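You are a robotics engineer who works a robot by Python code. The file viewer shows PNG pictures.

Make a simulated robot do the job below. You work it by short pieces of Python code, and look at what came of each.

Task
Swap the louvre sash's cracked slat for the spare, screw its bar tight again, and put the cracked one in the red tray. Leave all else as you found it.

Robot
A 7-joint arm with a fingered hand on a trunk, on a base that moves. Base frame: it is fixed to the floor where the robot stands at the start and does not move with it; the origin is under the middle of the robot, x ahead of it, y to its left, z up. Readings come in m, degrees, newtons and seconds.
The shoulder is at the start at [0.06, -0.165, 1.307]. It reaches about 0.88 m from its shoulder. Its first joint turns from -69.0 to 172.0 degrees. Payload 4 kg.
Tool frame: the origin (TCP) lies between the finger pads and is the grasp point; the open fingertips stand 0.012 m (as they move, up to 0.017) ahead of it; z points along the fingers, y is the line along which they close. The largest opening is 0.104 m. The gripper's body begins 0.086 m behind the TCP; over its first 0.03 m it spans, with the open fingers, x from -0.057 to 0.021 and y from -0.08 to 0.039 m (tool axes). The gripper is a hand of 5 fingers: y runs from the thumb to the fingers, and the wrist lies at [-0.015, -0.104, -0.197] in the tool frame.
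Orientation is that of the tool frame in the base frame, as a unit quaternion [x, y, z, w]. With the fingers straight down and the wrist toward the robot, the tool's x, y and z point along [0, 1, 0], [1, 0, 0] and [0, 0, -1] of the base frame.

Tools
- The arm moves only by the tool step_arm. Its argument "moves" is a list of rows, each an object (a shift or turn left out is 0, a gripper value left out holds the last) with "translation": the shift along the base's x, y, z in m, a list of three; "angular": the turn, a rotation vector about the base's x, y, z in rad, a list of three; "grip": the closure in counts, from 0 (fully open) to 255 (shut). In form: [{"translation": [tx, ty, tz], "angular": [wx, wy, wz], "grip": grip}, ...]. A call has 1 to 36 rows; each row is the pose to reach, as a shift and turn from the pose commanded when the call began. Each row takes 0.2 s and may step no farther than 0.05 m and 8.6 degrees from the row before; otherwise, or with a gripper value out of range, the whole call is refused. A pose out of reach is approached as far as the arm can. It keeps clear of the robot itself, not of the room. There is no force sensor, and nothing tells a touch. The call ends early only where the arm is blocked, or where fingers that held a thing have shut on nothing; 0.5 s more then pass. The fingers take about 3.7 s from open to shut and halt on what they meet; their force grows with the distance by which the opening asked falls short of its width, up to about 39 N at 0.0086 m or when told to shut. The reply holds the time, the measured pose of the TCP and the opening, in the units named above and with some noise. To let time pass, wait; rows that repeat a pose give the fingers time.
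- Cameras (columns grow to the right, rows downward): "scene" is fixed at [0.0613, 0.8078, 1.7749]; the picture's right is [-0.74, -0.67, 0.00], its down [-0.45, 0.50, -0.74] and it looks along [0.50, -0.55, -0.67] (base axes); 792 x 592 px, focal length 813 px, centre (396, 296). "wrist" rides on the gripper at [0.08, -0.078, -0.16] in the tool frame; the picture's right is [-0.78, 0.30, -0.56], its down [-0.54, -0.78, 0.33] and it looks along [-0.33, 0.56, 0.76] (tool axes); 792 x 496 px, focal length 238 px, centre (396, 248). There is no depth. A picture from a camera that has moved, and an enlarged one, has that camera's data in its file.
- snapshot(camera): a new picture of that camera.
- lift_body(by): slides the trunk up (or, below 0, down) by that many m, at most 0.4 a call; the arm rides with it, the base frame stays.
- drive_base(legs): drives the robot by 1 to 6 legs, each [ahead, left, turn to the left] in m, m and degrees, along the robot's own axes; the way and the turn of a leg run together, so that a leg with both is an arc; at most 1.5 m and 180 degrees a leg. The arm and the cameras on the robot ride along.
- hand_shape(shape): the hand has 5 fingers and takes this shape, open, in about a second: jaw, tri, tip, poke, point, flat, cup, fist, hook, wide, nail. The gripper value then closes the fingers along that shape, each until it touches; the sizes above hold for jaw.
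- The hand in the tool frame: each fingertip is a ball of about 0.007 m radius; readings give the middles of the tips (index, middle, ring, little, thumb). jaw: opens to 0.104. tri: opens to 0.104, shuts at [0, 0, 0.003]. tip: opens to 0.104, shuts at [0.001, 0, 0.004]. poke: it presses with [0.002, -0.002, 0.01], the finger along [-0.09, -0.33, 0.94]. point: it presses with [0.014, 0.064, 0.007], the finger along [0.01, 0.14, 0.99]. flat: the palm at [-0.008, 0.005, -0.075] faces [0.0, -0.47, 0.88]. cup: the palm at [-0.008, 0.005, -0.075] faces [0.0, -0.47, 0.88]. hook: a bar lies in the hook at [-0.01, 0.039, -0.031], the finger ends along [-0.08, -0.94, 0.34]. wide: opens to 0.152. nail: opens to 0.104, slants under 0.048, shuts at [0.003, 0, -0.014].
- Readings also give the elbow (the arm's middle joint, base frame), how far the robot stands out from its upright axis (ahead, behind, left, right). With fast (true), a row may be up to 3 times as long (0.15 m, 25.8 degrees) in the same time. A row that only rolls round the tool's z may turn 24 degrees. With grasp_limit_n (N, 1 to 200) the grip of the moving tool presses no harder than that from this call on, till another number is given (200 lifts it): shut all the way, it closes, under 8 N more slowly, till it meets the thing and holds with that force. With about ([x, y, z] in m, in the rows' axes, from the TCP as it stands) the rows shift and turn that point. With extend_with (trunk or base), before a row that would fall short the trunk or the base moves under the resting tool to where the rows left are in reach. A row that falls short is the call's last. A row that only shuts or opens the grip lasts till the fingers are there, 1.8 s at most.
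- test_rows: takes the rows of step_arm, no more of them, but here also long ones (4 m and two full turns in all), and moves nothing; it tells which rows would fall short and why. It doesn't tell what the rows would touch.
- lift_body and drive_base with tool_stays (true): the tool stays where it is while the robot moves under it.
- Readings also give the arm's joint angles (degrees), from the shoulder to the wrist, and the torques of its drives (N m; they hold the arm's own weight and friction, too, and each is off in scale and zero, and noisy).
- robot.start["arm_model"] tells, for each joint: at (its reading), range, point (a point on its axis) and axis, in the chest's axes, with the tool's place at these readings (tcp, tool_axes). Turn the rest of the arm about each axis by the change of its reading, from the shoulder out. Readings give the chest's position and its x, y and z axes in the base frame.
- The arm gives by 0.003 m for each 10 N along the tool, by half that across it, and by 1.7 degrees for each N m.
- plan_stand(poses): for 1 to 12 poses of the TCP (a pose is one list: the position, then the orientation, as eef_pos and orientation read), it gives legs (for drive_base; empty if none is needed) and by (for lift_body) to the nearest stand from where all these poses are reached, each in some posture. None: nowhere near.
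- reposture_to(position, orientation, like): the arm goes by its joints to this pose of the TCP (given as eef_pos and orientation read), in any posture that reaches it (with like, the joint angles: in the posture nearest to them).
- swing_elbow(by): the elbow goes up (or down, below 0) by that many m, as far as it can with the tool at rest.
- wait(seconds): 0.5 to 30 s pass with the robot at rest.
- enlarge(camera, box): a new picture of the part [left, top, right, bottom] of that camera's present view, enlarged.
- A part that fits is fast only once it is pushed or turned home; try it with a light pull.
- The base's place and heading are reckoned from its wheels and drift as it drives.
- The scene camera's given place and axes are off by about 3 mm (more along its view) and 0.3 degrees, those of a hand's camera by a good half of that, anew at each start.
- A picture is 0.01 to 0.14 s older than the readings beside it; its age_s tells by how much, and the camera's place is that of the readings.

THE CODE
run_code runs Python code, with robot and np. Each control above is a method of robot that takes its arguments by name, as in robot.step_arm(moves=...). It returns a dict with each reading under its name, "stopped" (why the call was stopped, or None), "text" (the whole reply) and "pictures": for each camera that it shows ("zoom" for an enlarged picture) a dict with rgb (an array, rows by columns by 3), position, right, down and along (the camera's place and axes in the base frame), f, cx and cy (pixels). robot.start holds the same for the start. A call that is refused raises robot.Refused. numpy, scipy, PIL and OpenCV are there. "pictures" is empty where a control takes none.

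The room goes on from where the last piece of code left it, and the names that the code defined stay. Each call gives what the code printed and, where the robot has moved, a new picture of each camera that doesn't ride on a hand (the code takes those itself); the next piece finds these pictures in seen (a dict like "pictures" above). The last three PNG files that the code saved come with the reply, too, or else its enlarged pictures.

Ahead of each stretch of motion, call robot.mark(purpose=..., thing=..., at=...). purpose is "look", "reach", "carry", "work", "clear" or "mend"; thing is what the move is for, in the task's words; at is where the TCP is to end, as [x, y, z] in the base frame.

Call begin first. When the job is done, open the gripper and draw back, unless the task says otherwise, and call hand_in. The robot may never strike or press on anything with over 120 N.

Request:
begin()

```text
The code runs in /workdir/runs/start0.
t: 0.0
eef_pos: [0.6383, -0.3575, 0.9758]
orientation: [0.707, 0.707, 0.0, -0.001]
gripper_width: 0.1036
shape: jaw
fingertips: [[0.0054, 0.0581, 0.0033], [-0.011, 0.0592, 0.0046], [-0.0274, 0.0592, -0.0006], [-0.0435, 0.0565, -0.0191], [0.0002, -0.0594, 0.0023]]
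joint angles: [48.6, 56.7, -50.3, 80.7, 56.3, -54.4, 20.3]
joint torques: [13.1, 7.88, 7.66, 2.37, -0.2, 0.77, 0.01]
elbow: [0.2178, -0.4399, 1.1859]
trunk travel left (down, up): [-0.802, 0.108]
robot x, y, heading: [0.0, -0.0023, 0.0]
stands out: [0.714, 0.24, 0.24, 0.519]
chest position: [0.004, -0.0047, 1.3063]
chest axes: [[1.0, 0.0, -0.0025], [0.0, 1.0, 0.0035], [0.0025, -0.0035, 1.0]]
at 0 s; pictures: scene
```

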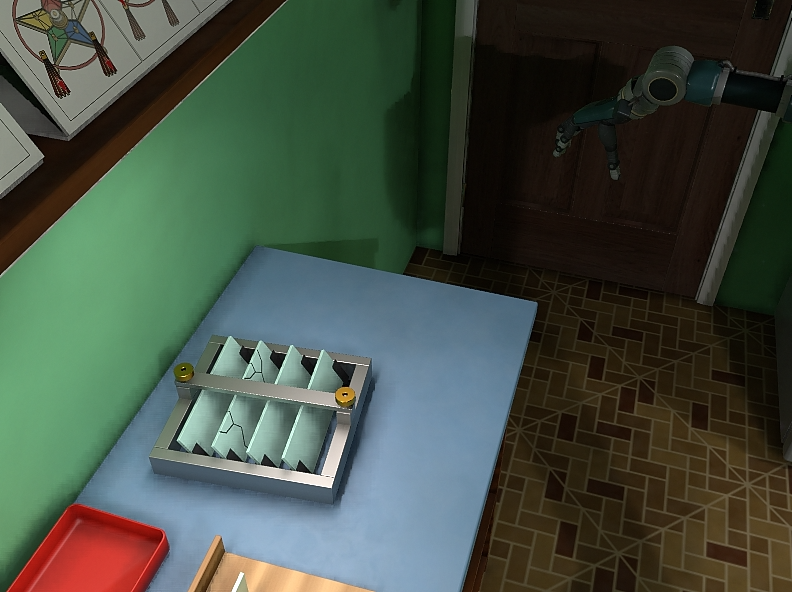

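```python
from PIL import Image
print(robot.start.keys())
print(robot.start['arm_model'])
p=robot.start['pictures']['scene']; print({k:v for k,v in p.items() if k!='rgb'})
r=robot.enlarge(camera='scene',box=[130,310,400,512]); Image.fromarray(r['pictures']['zoom']['rgb']).save('a.png')
print(r['text'])
r=robot.enlarge(camera='scene',box=[0,450,400,592]); Image.fromarray(r['pictures']['zoom']['rgb']).save('b.png')
r=robot.snapshot(camera='wrist'); Image.fromarray(r['pictures']['wrist']['rgb']).save('c.png')
print({k:v for k,v in r['pictures']['wrist'].items() if k!='rgb'})
```

```text
dict_keys(['stopped', 'text', 't', 'eef_pos', 'orientation', 'gripper_width', 'shape', 'fingertips', 'joint angles', 'joint torques', 'elbow', 'trunk travel left (down, up)', 'robot x, y, heading', 'stands out', 'chest position', 'chest axes', 'pictures', 'arm_model'])
{'at': [48.6, 56.74, -50.25, 80.73, 56.29, -54.44, 20.26], 'range': [[-66.0, 170.0], [-23.0, 147.0], [-147.0, 147.0], [2.0, 144.0], [-164.0, 164.0], [-115.0, 115.0], [-172.0, 172.0]], 'point': [[0.0567, -0.0904, 0.0004], [0.0567, -0.1604, 0.0006], [0.0988, -0.2458, -0.036], [0.215, -0.4367, -0.1202], [0.3185, -0.4257, -0.1278], [0.5273, -0.3644, -0.1285], [0.5606, -0.3647, -0.1723]], 'axis': [[0.0, -1.0, 0.0035], [-0.6594, -0.0027, -0.7518], [0.4124, -0.8374, -0.3587], [0.105, -0.3474, 0.9318], [0.9595, 0.2816, -0.0032], [0.2756, -0.9369, 0.2152], [0.6049, -0.0049, -0.7963]], 'slides': [False, False, False, False, False, False, False], 'tcp': [0.6325, -0.3507, -0.3254], 'tool_axes': [[0.0001, 1.0, -0.0061], [1.0, 0.0, 0.0039], [0.0039, -0.0061, -1.0]]}
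{'position': array([0.0613, 0.8078, 1.7749]), 'right': array([-0.745, -0.667,  0.   ]), 'down': array([-0.4459,  0.498 , -0.7437]), 'along': array([ 0.4961, -0.5541, -0.6685]), 'f': 813.3, 'cx': 396.0, 'cy': 296.0, 'age_s': 0.108}
2.93 times; it has an f, cx and cy of its own
{'position': array([ 0.5607, -0.2779,  1.1359]), 'right': array([ 0.2992, -0.7755,  0.5561]), 'down': array([-0.7763, -0.5366, -0.3306]), 'along': array([ 0.5548, -0.3328, -0.7625]), 'f': 238.4, 'cx': 396.0, 'cy': 248.0, 'age_s': 0.108}
at 0 s; pictures: a.png, b.png, c.png
```

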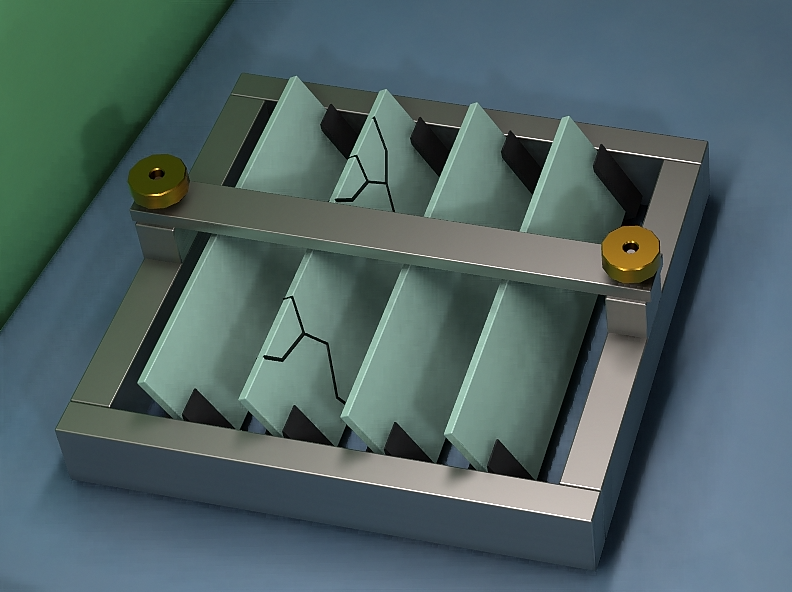

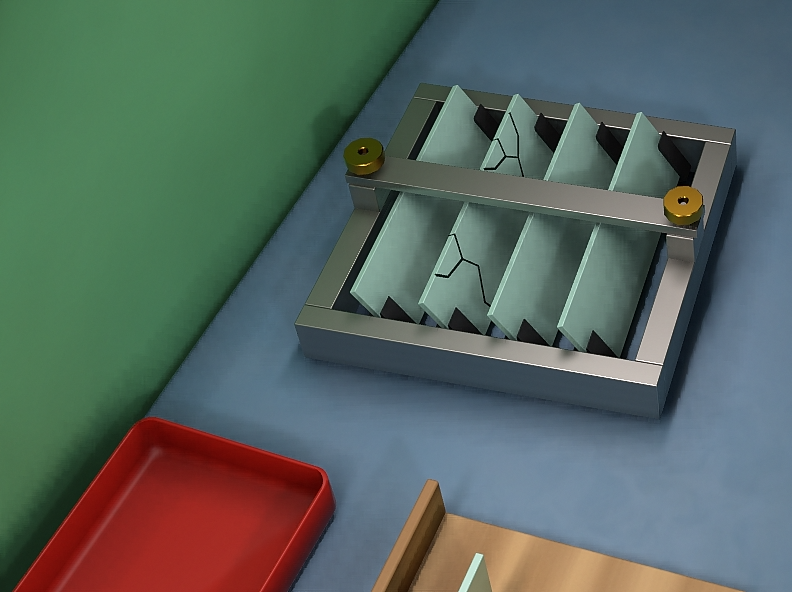

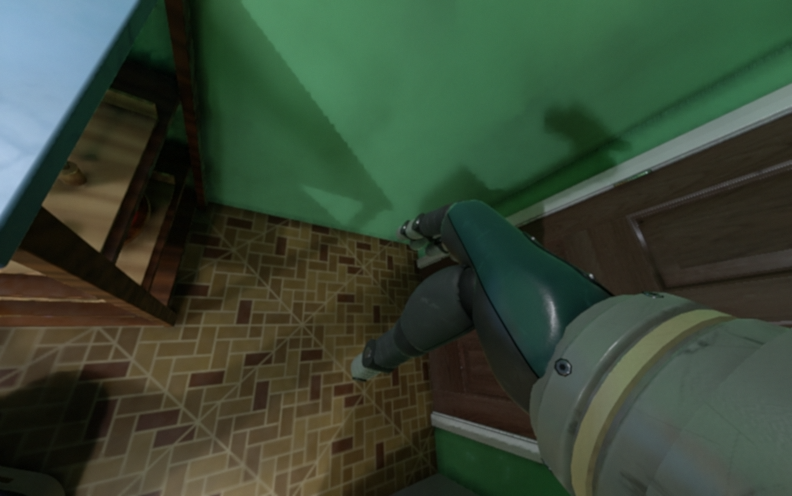

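```python
import cv2
from scipy.spatial.transform import Rotation as R
S0=robot.start['pictures']['scene']
W0=r['pictures']['wrist']
def ray(p,u,v):
    d=np.array(p['along'])+np.array(p['right'])*(u-p['cx'])/p['f']+np.array(p['down'])*(v-p['cy'])/p['f']
    return np.array(p['position']),d/np.linalg.norm(d)
def onz(p,u,v,z):
    o,d=ray(p,u,v); return o+d*(z-o[2])/d[2]
def proj(p,P):
    q=np.array(P)-p['position']; a=q@p['along']
    return np.array([p['cx']+p['f']*(q@p['right'])/a,p['cy']+p['f']*(q@p['down'])/a])
def tri(*obs):
    A=np.zeros((3,3));b=np.zeros(3)
    for p,u,v in obs:
        o,d=ray(p,u,v);M=np.eye(3)-np.outer(d,d);A+=M;b+=M@o
    X=np.linalg.solve(A,b)
    return X,[np.round(proj(p,X)-[u,v],1) for p,u,v in obs]
def save(p,n): Image.fromarray(p['rgb']).save(n)
def zoom(cam,box,n=None):
    p=robot.enlarge(camera=cam,box=[int(x) for x in box])['pictures']['zoom']
    if n: save(p,n)
    return p
np.set_printoptions(precision=4,suppress=True)
for z in [0.6,0.7,0.75,0.8,0.85,0.9]:
    print(z,onz(S0,537,302,z),onz(S0,257,246,z),onz(S0,463,590,z),onz(W0,143,0,z),onz(W0,0,224,z))
print(onz(S0,417,247,0), onz(W0,205,203,0),onz(W0,172,324,0))
Z1=zoom('scene',[150,335,282,434],'a.png')
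Z2=zoom('scene',[270,340,402,439],'b.png')
Z3=zoom('scene',[170,493,302,592],'c.png')
```

```text
0.6 [ 0.6952 -0.3533  0.6   ] [ 1.2891 -0.0802  0.6   ] [0.4042 0.27   0.6   ] [1.1158 0.2791 0.6   ] [0.6048 0.0494 0.6   ]
0.7 [ 0.6413 -0.2545  0.7   ] [ 1.1846 -0.0047  0.7   ] [0.375  0.3158 0.7   ] [1.0122 0.1751 0.7   ] [ 0.5966 -0.0117  0.7   ]
0.75 [ 0.6143 -0.2051  0.75  ] [1.1324 0.0331 0.75  ] [0.3604 0.3387 0.75  ] [0.9604 0.1232 0.75  ] [ 0.5924 -0.0422  0.75  ]
0.8 [ 0.5873 -0.1556  0.8   ] [1.0801 0.0709 0.8   ] [0.3458 0.3616 0.8   ] [0.9086 0.0712 0.8   ] [ 0.5883 -0.0728  0.8   ]
0.85 [ 0.5603 -0.1062  0.85  ] [1.0279 0.1087 0.85  ] [0.3312 0.3845 0.85  ] [0.8568 0.0192 0.85  ] [ 0.5842 -0.1033  0.85  ]
0.9 [ 0.5334 -0.0568  0.9   ] [0.9756 0.1465 0.9   ] [0.3166 0.4074 0.9   ] [ 0.805  -0.0327  0.9   ] [ 0.5801 -0.1338  0.9   ]
[ 1.4948 -0.9034  0.    ] [1.0184 0.1086 0.    ] [ 0.5821 -0.0943  0.    ]
at 0 s; pictures: a.png, b.png, c.png
```

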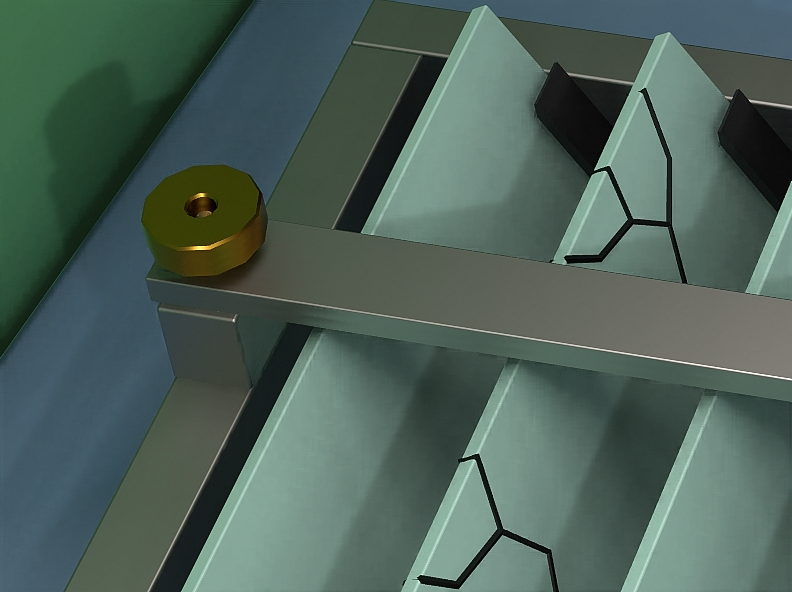

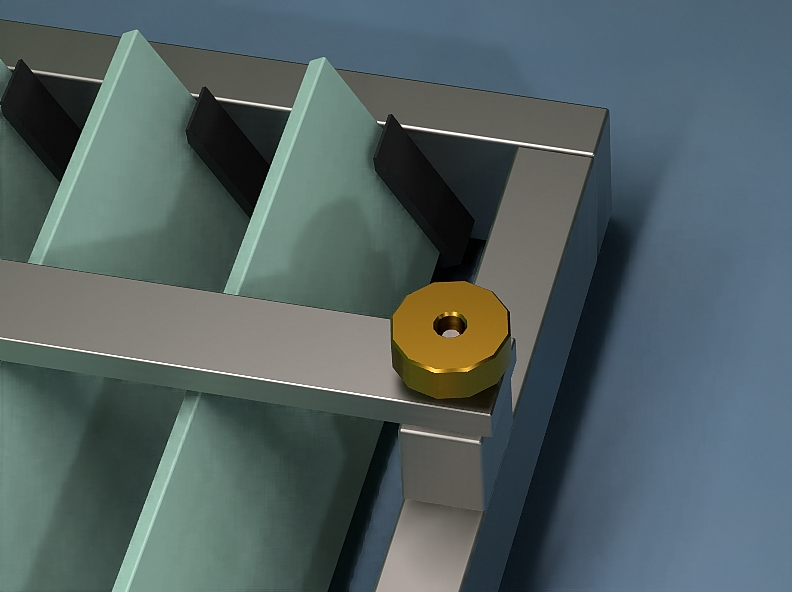

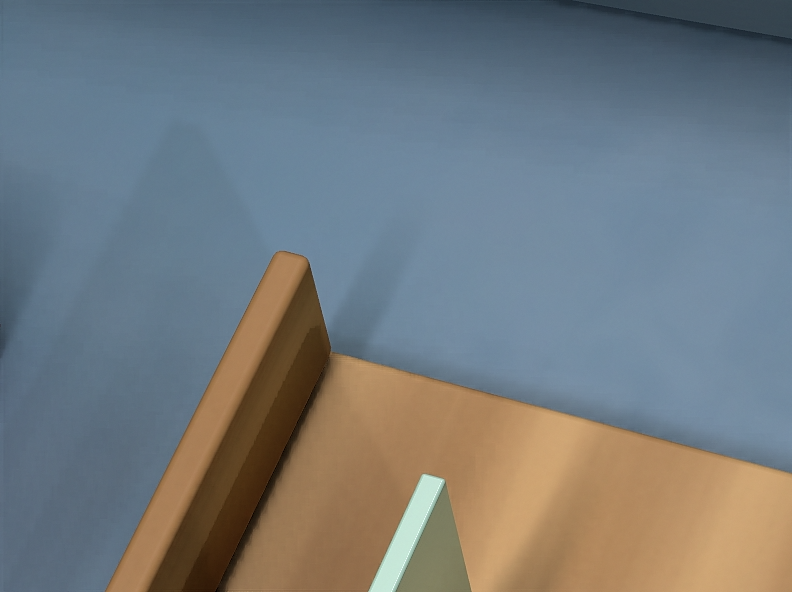

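```python
Za=zoom('scene',[130,310,400,512])
zt=0.845
def height(p,base,u,v):
    # z on vertical line through base closest to ray
    o,d=ray(p,u,v); t=((base[:2]-o[:2])@d[:2])/(d[:2]@d[:2]); X=o+t*d
    return X[2],np.linalg.norm(X[:2]-base[:2])
b=onz(Za,595,570,zt); print(b,height(Za,b,591,521))
b2=onz(Za,64,478,zt); print(b2,height(Za,b2,55,430))
zf=height(Za,b,591,521)[0]
C=[onz(Za,*q,zf) for q in [(591,521),(55,430),(241,73),(709,141)]]
for i in range(4):
    e=C[(i+1)%4]-C[i]; print(C[i],np.linalg.norm(e),np.degrees(np.arctan2(e[1],e[0])))
pb=onz(Z2,484,511,zf); print('post',pb,height(Z2,pb,481,441),height(Z2,pb,490,436),height(Z2,pb,491,415))
Zb=zoom('scene',[140,400,272,499],'a.png')
Zc=zoom('scene',[240,410,372,509],'b.png')
Zw=zoom('wrist',[0,0,400,250],'c.png')
```

```text
[0.5371 0.4023 0.845 ] (np.float64(0.8829268862307444), np.float64(0.00019253624738445162))
[0.7587 0.5331 0.845 ] (np.float64(0.8801328892330307), np.float64(0.00292523357307803))
[0.537  0.4021 0.8829] 0.2537674964396047 30.592447879345453
[0.7554 0.5313 0.8829] 0.2372428388752067 -59.39692385150294
[0.8762 0.3271 0.8829] 0.25477620035817433 -149.44156235178875
[0.6568 0.1975 0.8829] 0.23709356448886437 120.35933072383969
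post [0.5902 0.3117 0.8829] (np.float64(0.9081210054711167), np.float64(0.00024855697260758923)) (np.float64(0.9096816487853169), np.float64(0.0023721716865693133)) (np.float64(0.9170413147491826), np.float64(0.0028683354333235377))
at 0 s; pictures: a.png, b.png, c.png
```

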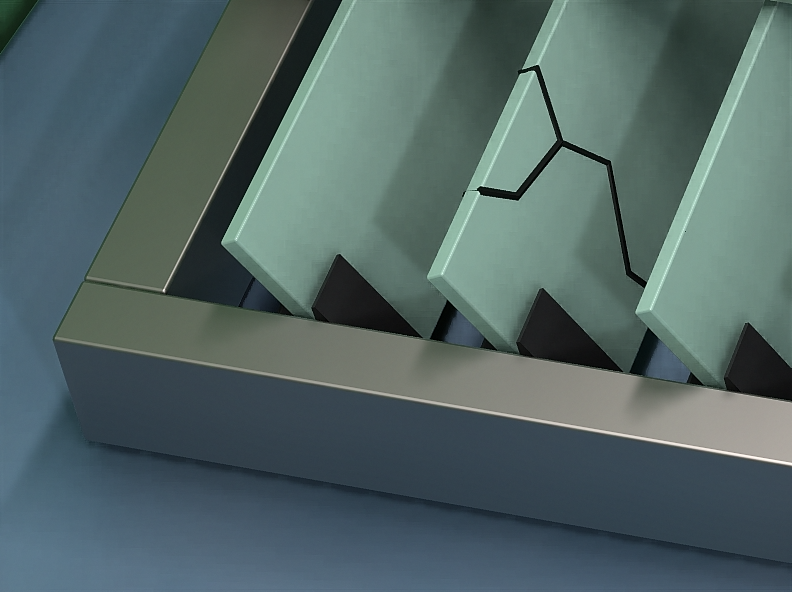

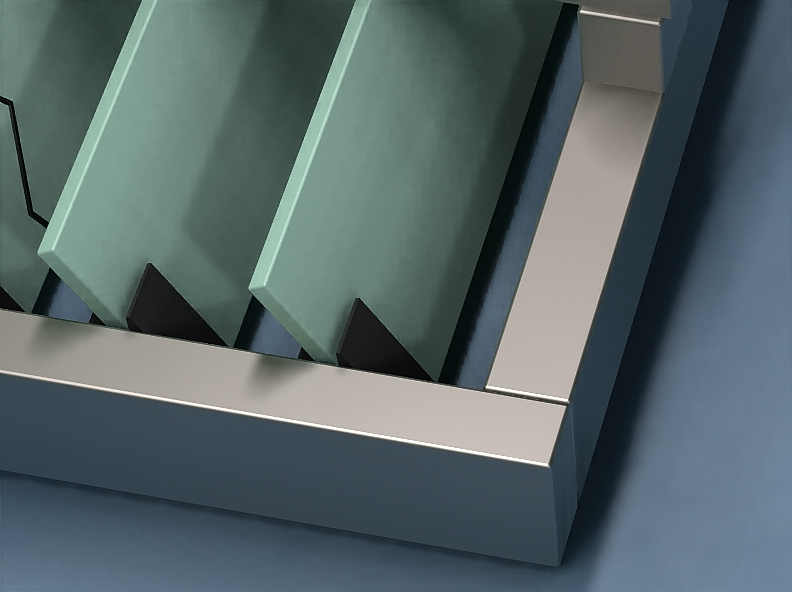

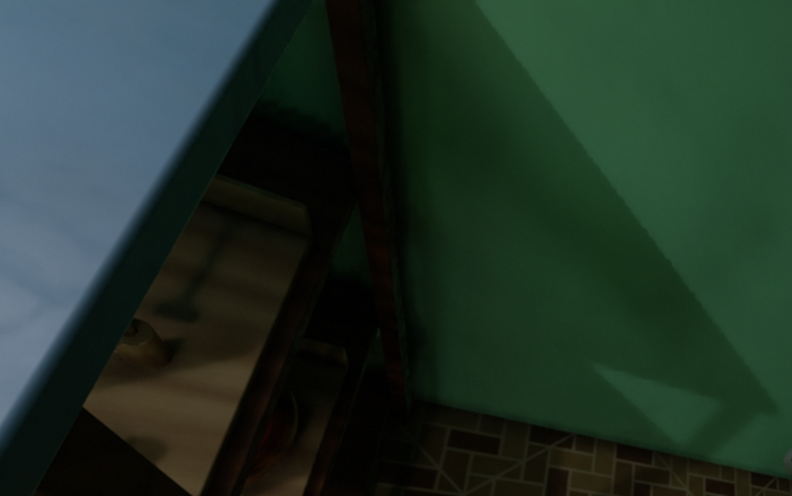

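```python
ang=np.radians(30.55); e1=np.array([np.cos(ang),np.sin(ang),0]); e2=np.array([-np.sin(ang),np.cos(ang),0]); ez=np.array([0,0,1.])
O=np.mean(C,axis=0); O[2]=0
def L(P): q=np.array(P)-O; return np.array([q@e1,q@e2,q[2]])
def G(a,b,z): return O+a*e1+b*e2+z*ez
def onplane(p,u,v,P0,n):
    o,d=ray(p,u,v); return o+d*((P0-o)@n)/(d@n)
print('O',O)
print('near nut top',L(onplane(Z2,450,324,O,e2)),'far',L(onplane(Z1,201,205,O,e2)))
zz=0.929
print('nut dia',np.linalg.norm(onz(Z2,390,322,zz)-onz(Z2,511,328,zz)),'hole',np.linalg.norm(onz(Z2,433,324,zz)-onz(Z2,467,324,zz)))
for z in [0.9,0.905,0.91]:
    print(z,'slat top ends',L(onz(Zb,441,276,z)),L(onz(Z1,669,32,z)), L(onz(Zc,264,291,z)),L(onz(Z2,325,57,z)))
for b in [0.095]:
    P0=G(0,b,0)
    for q in [(441,276),(428,274),(518,354),(497,350),(236,243),(222,241),(313,318),(650,314),(636,312),(725,389)]:
        print(q,L(onplane(Zb,*q,P0,e2)))
    P0=G(0,-b,0)
    for q in [(325,57),(309,62),(379,127)]:
        print(q,L(onplane(Z2,*q,P0,e2)))
print('inner frame',L(onz(Zc,485,389,zf)),L(onz(Zb,163,292,zf)),L(onz(Z2,519,146,zf)))
print('bar',L(onz(Z2,491,415,.917)),L(onz(Z2,515,338,.917)),L(onz(Z1,147,279,.917)),L(onz(Z1,270,221,.917)))
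print('tray',[onz(S0,*q,0.875) for q in [(73,503),(168,530),(8,590),(143,590)]])
print('rack',[onz(S0,*q,0.855) for q in [(225,551),(375,591),(206,591)]],[onz(S0,242,572,z) for z in (0.91,0.93)])
n=np.array([0.9085,0.418,0])
for z in [1.2,1.3,1.4,1.5]:
    print(z,onz(S0,0,272,z)@n,onz(S0,283,0,z)@n, onz(S0,0,60,z)@n)
print('wall',onz(S0,257,246,zt)@n,onz(S0,75,500,zt)@n,'front',onz(S0,537,302,zt)@n,onz(S0,463,590,zt)@n)
```

```text
O [0.7063 0.3645 0.    ]
near nut top [-0.1174  0.      0.9314] far [ 0.1171 -0.      0.9318]
nut dia 0.027892937742205713 hole 0.00779891963361594
0.9 slat top ends [0.0406 0.0969 0.9   ] [ 0.0406 -0.1063  0.9   ] [-0.0577  0.0981  0.9   ] [-0.0574 -0.1061  0.9   ]
0.905 slat top ends [0.0385 0.1004 0.905 ] [ 0.0384 -0.1016  0.905 ] [-0.0592  0.1016  0.905 ] [-0.059  -0.1014  0.905 ]
0.91 slat top ends [0.0363 0.1039 0.91  ] [ 0.0363 -0.097   0.91  ] [-0.0608  0.1051  0.91  ] [-0.0606 -0.0967  0.91  ]
(441, 276) [0.0417 0.095  0.8974]
(428, 274) [0.0448 0.095  0.8973]
(518, 354) [0.0272 0.095  0.8725]
(497, 350) [0.0322 0.095  0.8727]
(236, 243) [0.0905 0.095  0.8969]
(222, 241) [0.0939 0.095  0.8968]
(313, 318) [0.0764 0.095  0.8731]
(650, 314) [-0.0072  0.095   0.8961]
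(636, 312) [-0.0039  0.095   0.896 ]
(725, 389) [-0.0219  0.095   0.8725]
(325, 57) [-0.0611 -0.095   0.9119]
(309, 62) [-0.0569 -0.095   0.9092]
(379, 127) [-0.0737 -0.095   0.8894]
inner frame [-0.1079  0.102   0.8829] [0.108  0.1015 0.8829] [-0.1079 -0.1014  0.8829]
bar [-0.1296  0.0127  0.917 ] [-0.1296 -0.0109  0.917 ] [0.1283 0.0124 0.917 ] [ 0.1067 -0.0108  0.917 ]
tray [array([0.7731, 0.6374, 0.875 ]), array([0.6493, 0.5795, 0.875 ]), array([0.7241, 0.7542, 0.875 ]), array([0.6053, 0.6479, 0.875 ])]
rack [array([0.5846, 0.5449, 0.855 ]), array([0.408 , 0.4585, 0.855 ]), array([0.5598, 0.5944, 0.855 ])] [array([0.5176, 0.5647, 0.91  ]), array([0.5071, 0.5704, 0.93  ])]
1.2 1.007069323850491 1.0054096603662428 1.335073308849951
1.3 0.9003172149879948 0.8989462388379346 1.1712671062321127
1.4 0.7935651061254985 0.7924828173096269 1.007460903614275
1.5 0.6868129972630022 0.6860193957813188 0.8436547009964369
wall 0.982438241977694 0.9881044979162688 front 0.4650452413626043 0.4619790005052032
at 0 s; pictures: none, as the robot has not moved
```

```python
from scipy.optimize import least_squares
AM=robot.start['arm_model']
q0=np.array(AM['at']); PT=np.array(AM['point']); AX=np.array(AM['axis']); AX/=np.linalg.norm(AX,axis=1)[:,None]; RG=np.array(AM['range'])
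T0=np.array(AM['tcp']); R0=R.from_matrix(np.array(AM['tool_axes']).T).as_matrix()
def rod(a,t):
    K=np.array([[0,-a[2],a[1]],[a[2],0,-a[0]],[-a[1],a[0],0]]); return np.eye(3)+np.sin(t)*K+(1-np.cos(t))*K@K
def fk(q):
    Rm=np.eye(3);t=np.zeros(3);pts=[];axs=[]
    for i in range(7):
        pts.append(Rm@PT[i]+t);axs.append(Rm@AX[i])
        Ri=rod(AX[i],np.radians(q[i]-q0[i])); t=t+Rm@(PT[i]-Ri@PT[i]); Rm=Rm@Ri
    return Rm@T0+t,Rm@R0,np.array(pts),np.array(axs)
def ik(P,Rt,q,it=60,m=4):
    q=np.array(q,float)
    for k in range(it):
        p,Rm,pts,axs=fk(q)
        e=np.r_[P-p,0.3*R.from_matrix(Rt@Rm.T).as_rotvec()]
        if np.linalg.norm(e)<3e-4: return q,True
        J=np.vstack([np.cross(axs,p-pts).T,0.3*axs.T])
        dq=J.T@np.linalg.solve(J@J.T+1e-4*np.eye(6),e)
        s=np.abs(dq).max(); dq*=min(1,0.25/s)
        lo=RG[:,0]+m; lo[3]=15
        q=np.clip(q+np.degrees(dq),lo,RG[:,1]-m)
    return q,False
def Rz(d): return rod(np.array([0,0,1.]),np.radians(d))
def tool(psi,tilt=0):
    # psi: heading of tool y; tilt>0: fingers point forward (along heading)
    Rd=np.array([[0,1,0],[1,0,0],[0,0,-1.]]).T
    return Rz(psi)@rod(np.array([0,1.,0]),np.radians(-tilt))@Rd
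tn=24.7; nn=np.array([np.cos(np.radians(tn)),np.sin(np.radians(tn)),0]); ll=np.cross(ez,nn)
print('lateral: sash',O@ll,'tray',np.array([.68,.7,0])@ll,'spare end',np.array([.51,.567,0])@ll, np.array([.51,.567,0])@nn)
def rng(P,B,h,zc):
    Rb=Rz(h); Pl=Rb.T@(P-np.array([B[0],B[1],zc]))
    q,ok=ik(Pl,Rb.T@tool(tn+20),q0,100)
    if not ok: return None
    out=[]
    for s in(-1,1):
        qq=q.copy();d=20
        while abs(d)<170:
            q2,ok=ik(Pl,Rb.T@tool(tn+d+10*s),qq,25)
            if not ok:break
            d+=10*s;qq=q2
        out.append(d)
    return out
NN=G(-.1172,0,.929);NF=G(.1172,0,.929)
for h in [0,25]:
  for bl in [0.15,0.25,0.35,0.45]:
    for zc in [1.2,1.3]:
        B=0.17*nn+bl*ll
        print(h,bl,zc,rng(NN,B,tn+h,zc),rng(NF,B,tn+h,zc))
zoom('wrist',[0,370,200,496],'a.png');
print([onz(W0,u,v,z) for u,v in [(0,467),(40,473),(62,490)] for z in (0.2,0.3)])
```

```text
lateral: sash 0.035987426538134276 tray 0.35180611408397305 spare end 0.3020119290191021 0.7002698013838387
0 0.15 1.2 [-30, 150] [-70, 60]
0 0.15 1.3 [-40, 170] [-60, 50]
0 0.25 1.2 [-40, 130] [-80, 50]
0 0.25 1.3 [-60, 160] [-70, 40]
0 0.35 1.2 [-60, 120] [-80, 40]
0 0.35 1.3 [-80, 140] [-70, 30]
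0 0.45 1.2 [-80, 100] None
0 0.45 1.3 [-100, 130] None
25 0.15 1.2 [-40, 160] [-70, 90]
25 0.15 1.3 [-50, 170] [-90, 80]
25 0.25 1.2 [-70, 170] [-90, 80]
25 0.25 1.3 [-100, 140] [-100, 70]
25 0.35 1.2 [-10, 160] [-110, 60]
25 0.35 1.3 [-120, 140] [-100, 50]
25 0.45 1.2 [-30, 140] [-100, 30]
25 0.45 1.3 [-20, 140] [-90, 20]
[array([ 0.2525, -0.0604,  0.2   ]), array([ 0.2854, -0.0836,  0.3   ]), array([ 0.2538, -0.1213,  0.2   ]), array([ 0.2866, -0.138 ,  0.3   ]), array([ 0.2354, -0.1737,  0.2   ]), array([ 0.2702, -0.1848,  0.3   ])]
at 0 s; pictures: a.png
```

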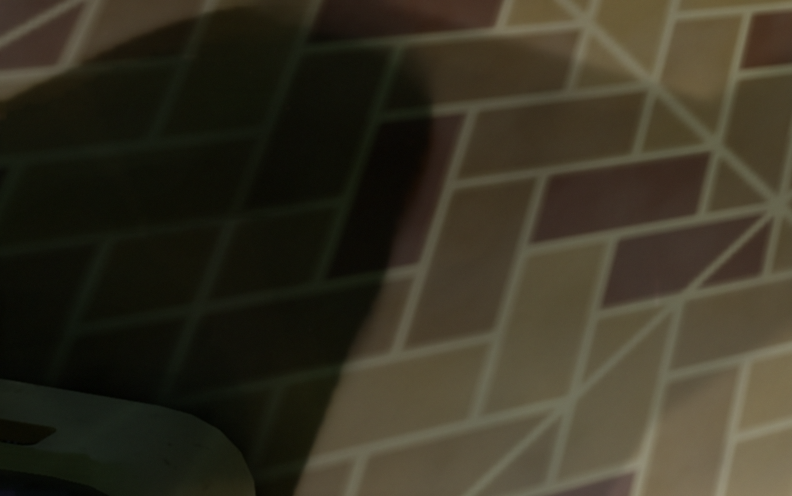

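```python
def quat(Rm): return R.from_matrix(Rm).as_quat()
up=np.sin(np.radians(30))*e1+np.cos(np.radians(30))*ez
poses={'slat':(G(.034,0,.897),tool(30.55,-30)),'slatout':(G(.034,0,.897)+0.06*up,tool(30.55,-30)),
'spare':(0.70*nn+0.40*ll+0.91*ez,tool(28)),'tray':(0.87*nn+0.40*ll+0.89*ez,tool(28,35)),'park':(0.6*nn-0.2*ll+0.86*ez,tool(25))}
for h,bn,bl in [(20,.15,.18),(20,.15,.24),(30,.14,.2),(40,.135,.18),(0,.19,.2)]:
    B=bn*nn+bl*ll;Rb=Rz(tn+h)
    print(h,bn,bl,B,rng(NN,B,tn+h,1.27),rng(NF,B,tn+h,1.27))
    for k,(P,Rt) in poses.items():
        q,ok=ik(Rb.T@(P-B-1.27*ez),Rb.T@Rt,q0,150); print('   ',k,ok,np.round(q))
print(robot.plan_stand(poses=[list(P)+list(quat(Rt)) for P,Rt in poses.values()]+[list(NF)+list(quat(tool(tn+d))) for d in(-50,70)])['text'])
```

```text
20 0.15 0.18 [0.0611 0.2262 0.    ] [-50, 160] [-80, 70]
    slat True [ 57.  46. -55.  57.  64. -80.  20.]
    slatout True [ 66.  42. -55.  49.  63. -85.  15.]
    spare True [ 50.  15. -63.  89.  15. -90.  74.]
    tray True [ 45.   7. -56.  58. -32. -56.  84.]
    park True [ 41. 105. -98. 109.  -5. -16. 109.]
20 0.15 0.24 [0.036  0.2807 0.    ] [-70, 160] [-90, 60]
    slat True [ 56.  50. -54.  55.  67. -78.  13.]
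    slatout True [ 65.  47. -54.  47.  65. -83.   9.]
    spare True [ 47.  25. -62.  98.  17. -90.  73.]
    tray True [ 40.  16. -52.  69. -31. -56.  81.]
    park True [  58.  108. -112.  100.   13.   -5.   86.]
30 0.14 0.2 [0.0436 0.2402 0.    ] [-80, 170] [-90, 70]
    slat True [ 50.  60. -51.  60.  71. -76.  19.]
    slatout True [ 59.  57. -51.  53.  69. -83.  14.]
    spare True [ 46.  30. -58.  97.  18. -91.  77.]
    tray True [ 39.  22. -50.  69. -29. -59.  84.]
    park True [  65.  117. -122.  105.   -8.   -9.  109.]
40 0.135 0.18 [0.0474 0.2199 0.    ] [-100, 170] [-100, 80]
    slat True [ 39.  73. -48.  64.  79. -71.  22.]
    slatout True [ 49.  70. -47.  58.  75. -80.  17.]
    spare True [ 43.  40. -55. 100.  20. -91.  81.]
    tray True [ 36.  31. -46.  73. -27. -62.  87.]
    park True [  70.  127. -130.  105.  -20.   -9.  120.]
0 0.19 0.2 [0.089  0.2611 0.    ] [-40, 160] [-80, 60]
    slat True [ 63.  24. -60.  53.  58. -82.  17.]
    slatout True [ 70.  19. -60.  43.  59. -85.  13.]
    spare True [ 49.  -3. -72.  85.  12. -90.  69.]
    tray True [ 44. -10. -65.  53. -36. -53.  83.]
    park True [ 14.  90. -55. 109.  34. -22.  58.]
legs: [[0.15, 0.15, 0.0], [0.0, 0.0, 60.0]]
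by: -0.2
at 0 s; pictures: scene
```

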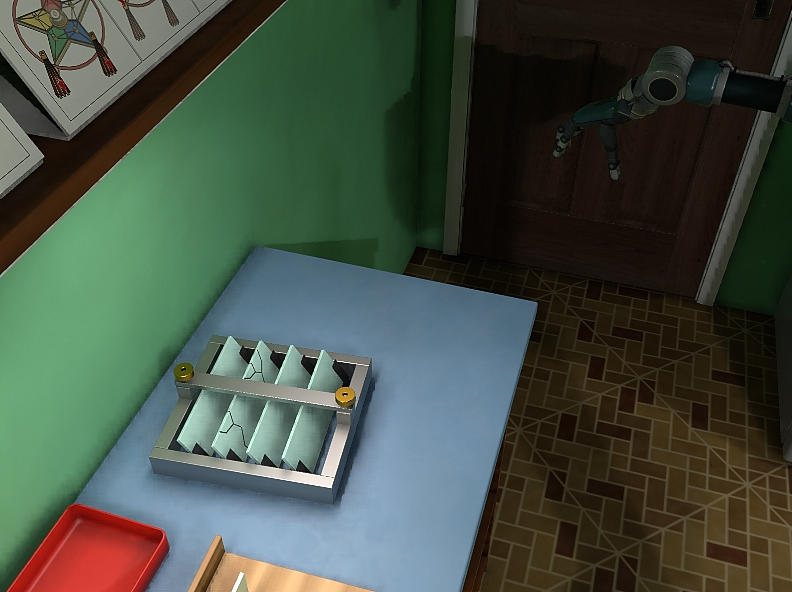

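```python
from scipy.spatial.transform import Slerp
class St: pass
st=St(); st.r=robot.start; st.g=0
def sync(r):
    st.r=r; st.P=np.array(r['eef_pos']); st.R=R.from_quat(r['orientation']).as_matrix()
sync(robot.start)
def show(r):
    Rm=R.from_quat(r['orientation']).as_matrix()
    print('t',r['t'],'stop',r['stopped'],'pos',r['eef_pos'],'err mm',np.round((np.array(r['eef_pos'])-st.P)*1000,1),'rot err',np.round(np.degrees(R.from_matrix(Rm@st.R.T).as_rotvec()),1),'w',r['gripper_width'])
    print('   q',r['joint angles'],'tq',r['joint torques'],'elbow',r['elbow'],'chest z',r['chest position'][2])
def mkrows(wps,v=0.04,w=8.0):
    rows=[];P,Rm=st.P,st.R;poses=[]
    for wp in wps:
        P1=np.array(wp[0],float) if wp[0] is not None else P; R1=wp[1] if wp[1] is not None else Rm
        g=wp[2] if len(wp)>2 else None; vv=wp[3] if len(wp)>3 else v; ww=wp[4] if len(wp)>4 else w
        rv=R.from_matrix(R1@Rm.T).as_rotvec()
        n=int(max(1,np.ceil(np.linalg.norm(P1-P)/vv-1e-6),np.ceil(np.degrees(np.linalg.norm(rv))/ww-1e-6)))
        for i in range(1,n+1):
            Pi=P+(P1-P)*i/n; Ri=R.from_rotvec(rv*i/n).as_matrix()@Rm
            row={'translation':[float(x) for x in Pi-st.P],'angular':[float(x) for x in R.from_matrix(Ri@st.R.T).as_rotvec()]}
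            if g is not None: row['grip']=int(g)
            rows.append(row);poses.append((Pi,Ri))
        P,Rm=P1,R1
    return rows,poses
def test(wps,**k):
    rows,_=mkrows(wps,**k); print(len(rows),robot.test_rows(moves=rows)['text'])
def go(wps,v=0.04,w=8.0,quiet=False,**k):
    rows,poses=mkrows(wps,v,w)
    r=robot.step_arm(moves=rows,**k); st.P,st.R=poses[-1]; st.r=r
    if not quiet or r['stopped']: show(r)
    if r['stopped']:
        print(r['text']); sync(r); raise RuntimeError('stopped')
    return r
def snap(n=None):
    p=robot.snapshot(camera='wrist')['pictures']['wrist']
    if n: save(p,n)
    return p
def mark(pu,th,at): robot.mark(purpose=pu,thing=th,at=[float(x) for x in at])
mark('reach','near nut of the bar',[0.60,0.30,1.04])
go([([0.43,-0.35,1.04],tool(0))])
r=robot.hand_shape(shape='tri'); print(r['fingertips'])
r=robot.drive_base(legs=[[0.061,0.228,0],[0,0,47]]); print(r['text']); sync(r)
W1=snap('a.png')
```

```text
t 1.7 stop None pos [0.4278, -0.3486, 1.0411] err mm [-2.2  1.4  1.1] rot err [ 0.1 -0.1 -0. ] w 0.1036
   q [31.0, 97.7, -48.7, 126.2, 56.8, -43.0, 47.9] tq [4.12, 12.17, 6.78, -0.13, -0.37, 0.62, -0.03] elbow [0.0576, -0.5017, 1.337] chest z 1.3072
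[[0.008, 0.0586, 0.0033], [-0.0097, 0.0589, 0.0041], [-0.025, -0.0066, -0.0499], [-0.0375, -0.0088, -0.0565], [0.0002, -0.0594, 0.0023]]
t: 6.3
eef_pos: [0.6101, 0.2963, 1.0406]
orientation: [0.371, 0.929, -0.002, -0.002]
gripper_width: 0.1024
shape: tri
fingertips: [[0.008, 0.0586, 0.0033], [-0.0097, 0.0589, 0.0041], [-0.0249, -0.0073, -0.0558], [-0.0356, -0.0078, -0.0622], [-0.0006, -0.0606, 0.0023]]
joint angles: [31.0, 97.7, -48.7, 126.3, 57.1, -43.2, 47.7]
joint torques: [4.38, 12.24, 6.88, 0.04, -0.39, 0.61, 0.03]
elbow: [0.4648, -0.0843, 1.3395]
trunk travel left (down, up): [-0.802, 0.108]
robot x, y, heading: [0.0598, 0.2268, 46.3]
stands out: [0.506, 0.24, 0.24, 0.578]
chest position: [0.0656, 0.2238, 1.3077]
chest axes: [[0.6903, 0.7236, -0.0016], [-0.7236, 0.6903, 0.0036], [0.0037, -0.0013, 1.0]]
at 6 s; pictures: scene, a.png
```

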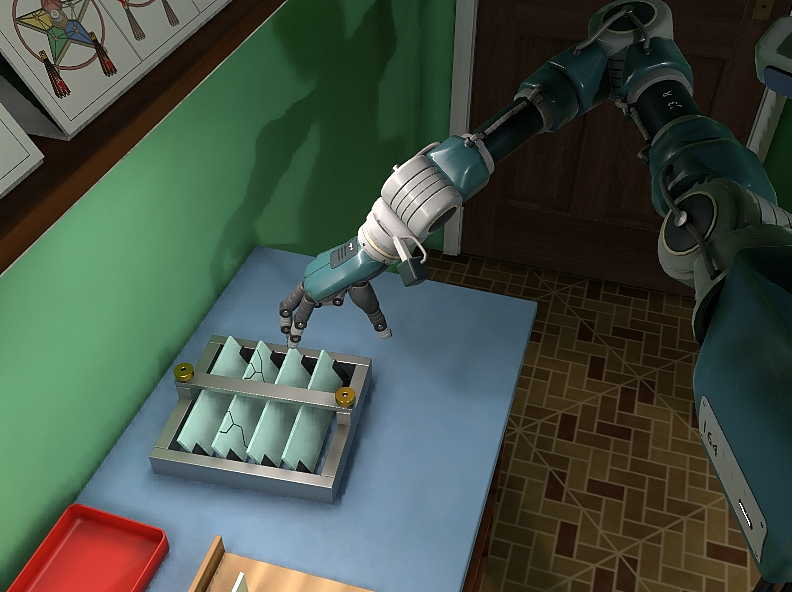

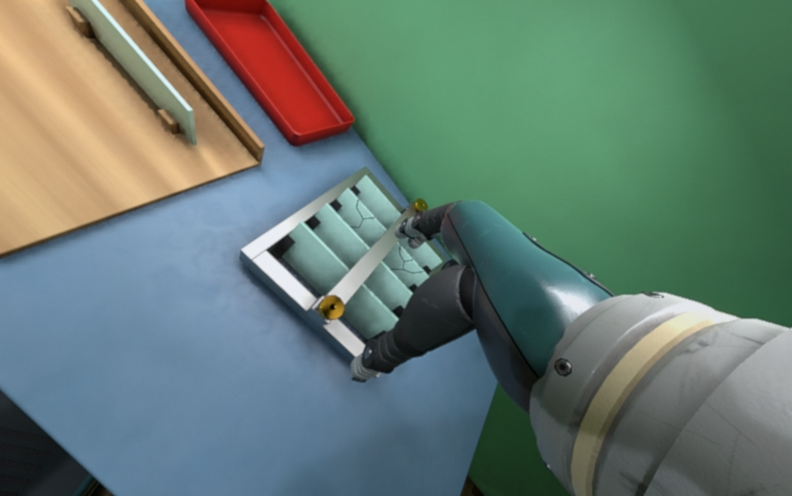

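```python
W1a=zoom('wrist',[225,155,465,345],'a.png')
W1b=zoom('wrist',[40,0,380,180],'b.png')
S1h=zoom('scene',[270,270,402,369],'c.png')
r1=st.r
print(W1a['rgb'].shape,W1b['rgb'].shape)
for P in [G(-.1172,0,.9315),G(.1172,0,.9315),C[0],C[1]]: print(proj(W1a,P))
for t in r1['fingertips']: print(proj(S1h,st.P+st.R@t))
```

```text
(496, 792, 3) (496, 792, 3)
[364.5758 388.8218]
[594.5831 128.1938]
[128.1441 242.6711]
[448.778   27.2412]
[168.0106 425.9925]
[167.6766 370.9946]
[458.1863  99.3439]
[457.375   43.4305]
[720.9508 361.1213]
at 6 s; pictures: a.png, b.png, c.png
```

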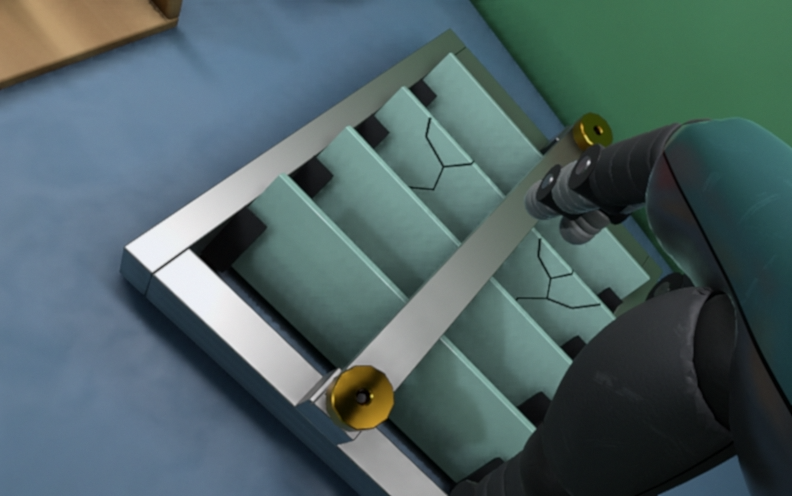

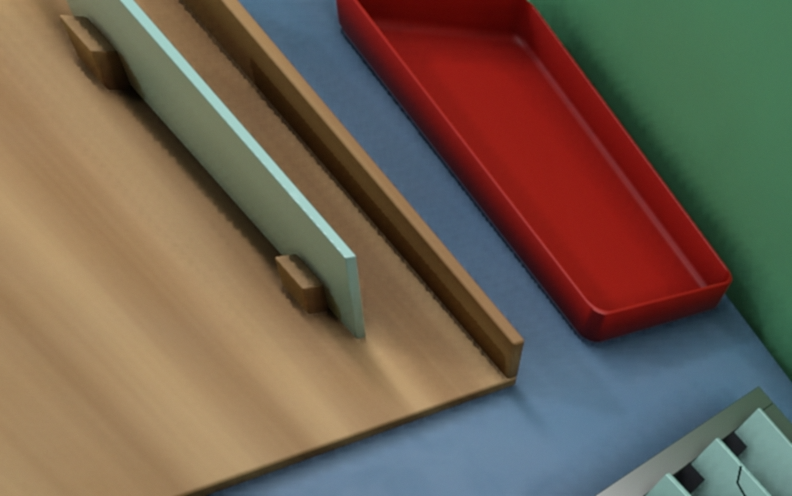

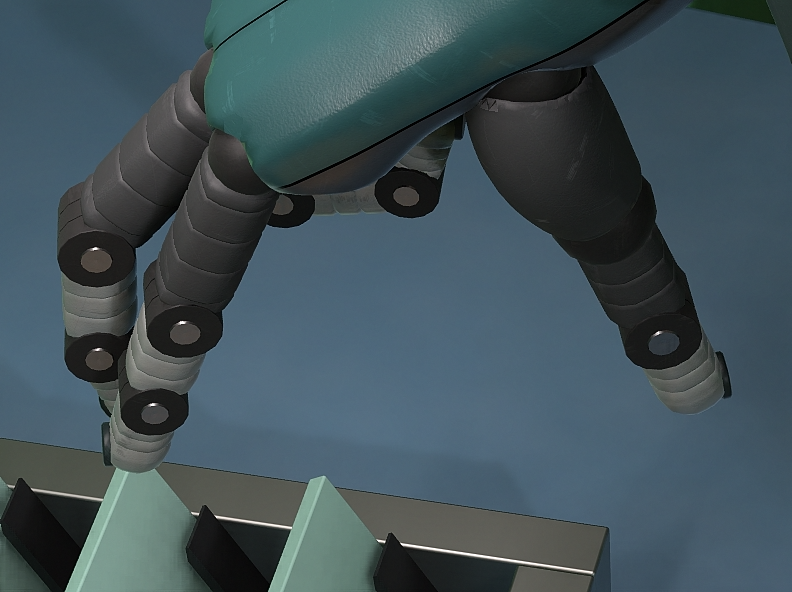

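```python
OBS=[] # (cam,pic,name or fixed point,u,v,sigma px)
def ob(cam,p,sig,**pts):
    for k,(u,v) in pts.items(): OBS.append((cam,p,k,u,v,sig))
def pose(r): return np.array(r['eef_pos']),R.from_quat(r['orientation']).as_matrix()
def obtip(cam,p,r,i,u,v,sig):
    P,Rm=pose(r); OBS.append((cam,p,P+Rm@np.array(r['fingertips'][i]),u,v,sig))
CAL={'s':np.zeros(6),'w':np.zeros(6)}; PTS={}
def cor(cam,p,c=None):
    c=CAL[cam] if c is None else c
    M=np.array([p['right'],p['down'],p['along']]).T
    M2=M@R.from_rotvec(c[3:]).as_matrix()
    return dict(position=p['position']+M@c[:3],right=M2[:,0],down=M2[:,1],along=M2[:,2],f=p['f'],cx=p['cx'],cy=p['cy'])
cs=lambda p:cor('s',p); cw=lambda p:cor('w',p)
def BA(verbose=True):
    names=sorted({o[2] for o in OBS if isinstance(o[2],str)})
    names=[k for k in names if sum(1 for o in OBS if isinstance(o[2],str) and o[2]==k)>1]
    X0=[tri(*[(o[1],o[3],o[4]) for o in OBS if isinstance(o[2],str) and o[2]==k])[0] for k in names]
    use=[o for o in OBS if not isinstance(o[2],str) or o[2] in names]
    def res(x):
        c={'s':x[:6],'w':x[6:12]};X=dict(zip(names,x[12:].reshape(-1,3)));out=[]
        for cam,p,k,u,v,s in use:
            out+=list((proj(cor(cam,p,c[cam]),X[k] if isinstance(k,str) else k)-[u,v])/s)
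        return np.r_[out,x[:3]/.006,x[3:6]/np.radians(.5),x[6:9]/.002,x[9:12]/np.radians(.2)]
    s=least_squares(res,np.r_[np.zeros(12),np.ravel(X0)],x_scale=1e-3)
    CAL['s'],CAL['w']=s.x[:6],s.x[6:12]; PTS.update(dict(zip(names,s.x[12:].reshape(-1,3))))
    sd=np.sqrt(np.diag(np.linalg.inv(s.jac.T@s.jac)))
    if verbose:
        print('cal',CAL,'cost',s.cost,len(s.fun)-len(s.x))
        for i,k in enumerate(names): print(k,PTS[k],'sd',np.round(sd[12+3*i:15+3*i]*1000,1))
        for i,o in enumerate(use):
            e=s.fun[2*i:2*i+2]
            if np.abs(e).max()>2: print('outlier',o[0],o[2],o[3:5],e)
ob('s',Z2,2,nn=(450,324),c3=(609,109))
ob('s',Z1,2,nf=(201,205),kr=(633,222))
ob('s',Zb,2,c1=(54,339),kl=(561,143))
ob('s',Zc,2,c0=(550,466),i0=(485,389))
ob('s',Z3,2,sp=(434,476),rk=(293,253))
ob('w',W1a,1.5,nn=(363,397),nf=(596,130),c0=(124,247),c1=(450,29),kl=(443,166),kr=(549,279),i0=(190,249))
ob('w',W1b,1.5,sp=(350,257),rk=(519,342))
obtip('s',S1h,r1,0,139,443,4);obtip('s',S1h,r1,4,692,383,4)
BA()
P=PTS['nn']
test([(P+[0,0,.03],tool(tn-35)),(P,None),(None,tool(tn+50)),(None,tool(tn+145))])
```

```text
cal {'s': array([ 0.0019, -0.0019,  0.0013,  0.0021,  0.0037, -0.0008]), 'w': array([ 0.0001,  0.0016, -0.0015, -0.0015, -0.0002, -0.0009])} cost 2.3809999605549113 13
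c0 [0.5332 0.3965 0.8878] sd [1.6 1.3 2.9]
c1 [0.7512 0.5245 0.8873] sd [2.9 1.5 3.3]
i0 [0.5587 0.3914 0.8868] sd [1.7 1.3 3. ]
kl [0.7019 0.4175 0.8987] sd [2.5 1.4 3.2]
kr [0.7515 0.3344 0.9002] sd [3.1 1.7 3.6]
nf [0.802  0.4182 0.9369] sd [3.1 1.5 3.1]
nn [0.6011 0.2995 0.9365] sd [2.  1.7 3.1]
rk [0.5848 0.5395 0.8925] sd [2.  1.4 3. ]
sp [0.5123 0.5596 0.9169] sd [1.7 1.5 2.8]
32 every row is in reach
fingertips at the last pose, as now bent (base frame): [[0.54, 0.301, 0.934], [0.542, 0.318, 0.934], [0.61, 0.322, 0.992], [0.613, 0.333, 0.999], [0.658, 0.288, 0.935]]
at 6 s; pictures: scene
```

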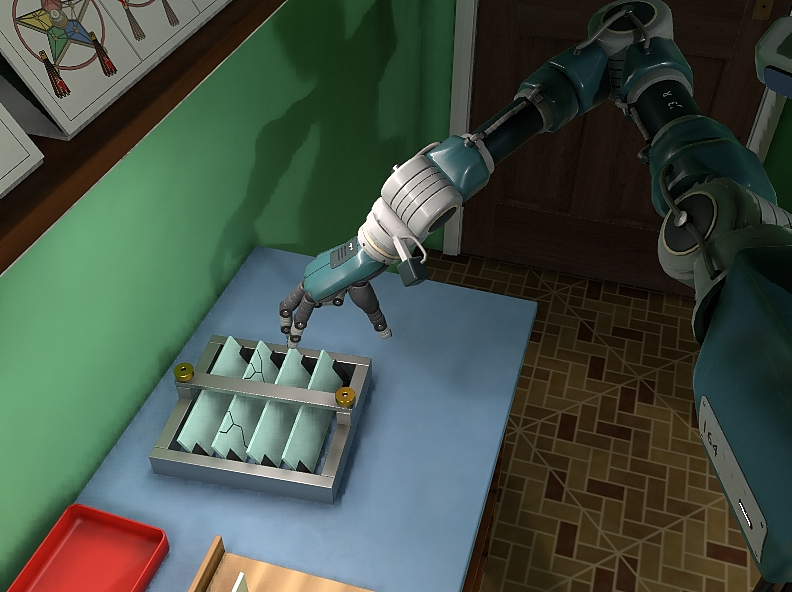

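```python
P=PTS['nn']
mark('reach','near nut of the bar',P)
r2=go([(P+[0,0,.028],tool(-10),140)])
print(r2['fingertips'])
W2=snap('a.png')
def zw(P,n=None,k=6):
    p=snap(); u,v=proj(cw(p),P); a,b=396/k,248/k
    u=np.clip(u,a,792-a);v=np.clip(v,b,496-b)
    return zoom('wrist',[round(u-a),round(v-b),round(u+a),round(v+b)],n)
def zs(P,n=None,k=6):
    u,v=proj(cs(S0),P); a,b=396/k,296/k
    u=np.clip(u,a,792-a);v=np.clip(v,b,592-b)
    return zoom('scene',[round(u-a),round(v-b),round(u+a),round(v+b)],n)
def tips(cam,p,r,idx=(0,1,4)):
    P,Rm=pose(r); return [np.round(proj(cor(cam,p),P+Rm@np.array(r['fingertips'][i]))) for i in idx]
W2a=zw(P+[0,0,.01],'b.png'); S2=zs(P+[0,0,.02],'c.png')
print(tips('w',W2a,r2),proj(cw(W2a),P),tips('s',S2,r2))
```

```text
t 8.9 stop None pos [0.5986, 0.3007, 0.9651] err mm [-2.5  1.2  0.6] rot err [-0.1 -0.2  0. ] w 0.0464
   q [29.7, 71.3, -51.0, 125.2, 29.2, -94.4, 105.8] tq [7.31, 9.38, 6.42, 2.37, -0.85, -0.21, 0.03] elbow [0.4981, -0.0101, 1.2066] chest z 1.3077
[[0.0092, 0.031, 0.0041], [-0.0091, 0.0307, 0.0047], [-0.0249, -0.0073, -0.0558], [-0.0356, -0.0078, -0.0622], [-0.0003, -0.031, 0.0033]]
[array([454.,  28.]), array([546.,  94.]), array([361., 463.])] [359.7183 261.7297] [array([284., 228.]), array([351., 194.]), array([480., 370.])]
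at 9 s; pictures: scene, a.png, b.png, c.png
```

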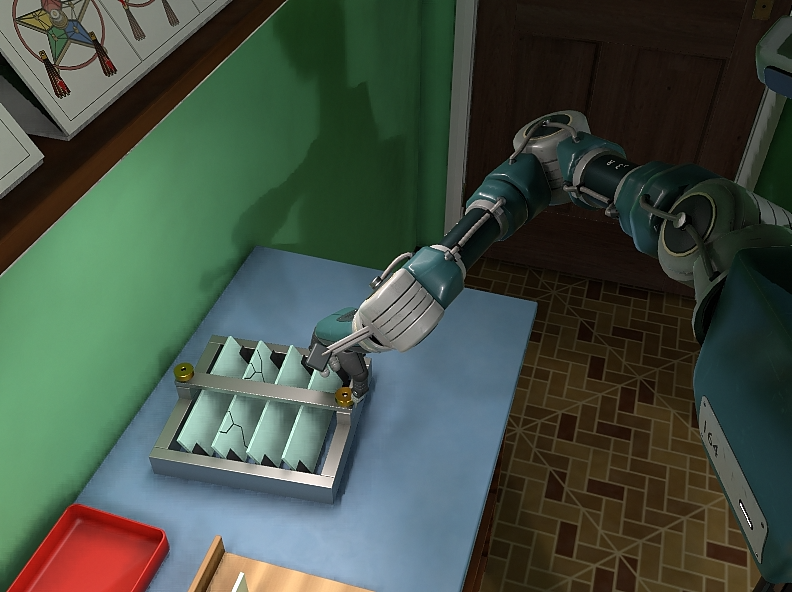

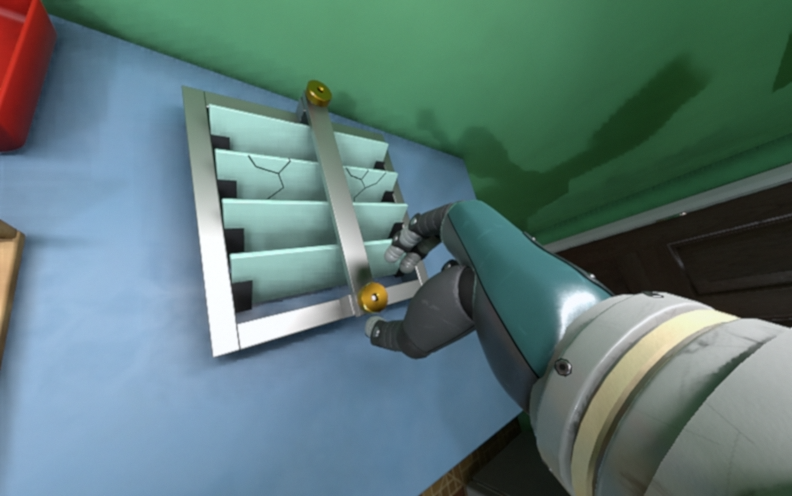

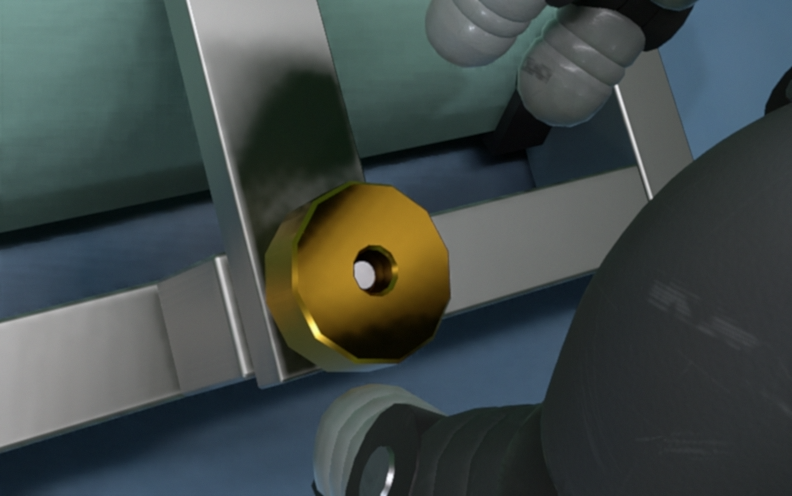

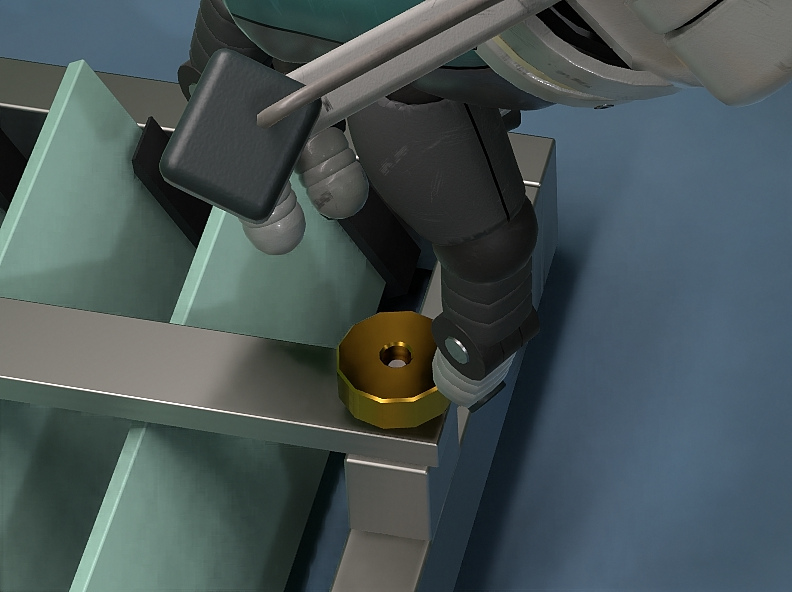

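```python
W2b=zw(PTS['c0']+0.01*e1,'a.png'); W2c=zoom('wrist',[170,70,346,180],'b.png'); W2d=zoom('wrist',[240,125,416,235],'c.png')
for p in (W2b,W2c,W2d): print({k:np.round(proj(cw(p),PTS[k])) for k in PTS})
```

```text
{'c0': array([403., 329.]), 'c1': array([  218., -1284.]), 'i0': array([548., 133.]), 'kl': array([ 789., -761.]), 'kr': array([1289., -722.]), 'nf': array([ 1041., -1262.]), 'nn': array([1370.,  -25.]), 'rk': array([-1004.,  -541.]), 'sp': array([-3361.,   141.])}
{'c0': array([ 185., 1283.]), 'c1': array([46., 69.]), 'i0': array([ 294., 1136.]), 'kl': array([476., 462.]), 'kr': array([853., 491.]), 'nf': array([665.,  85.]), 'nn': array([ 913., 1017.]), 'rk': array([-874.,  628.]), 'sp': array([-2649.,  1141.])}
{'c0': array([-130., 1036.]), 'c1': array([-269., -179.]), 'i0': array([-21., 888.]), 'kl': array([161., 215.]), 'kr': array([538., 244.]), 'nf': array([ 350., -162.]), 'nn': array([598., 769.]), 'rk': array([-1189.,   381.]), 'sp': array([-2964.,   894.])}
at 9 s; pictures: a.png, b.png, c.png
```

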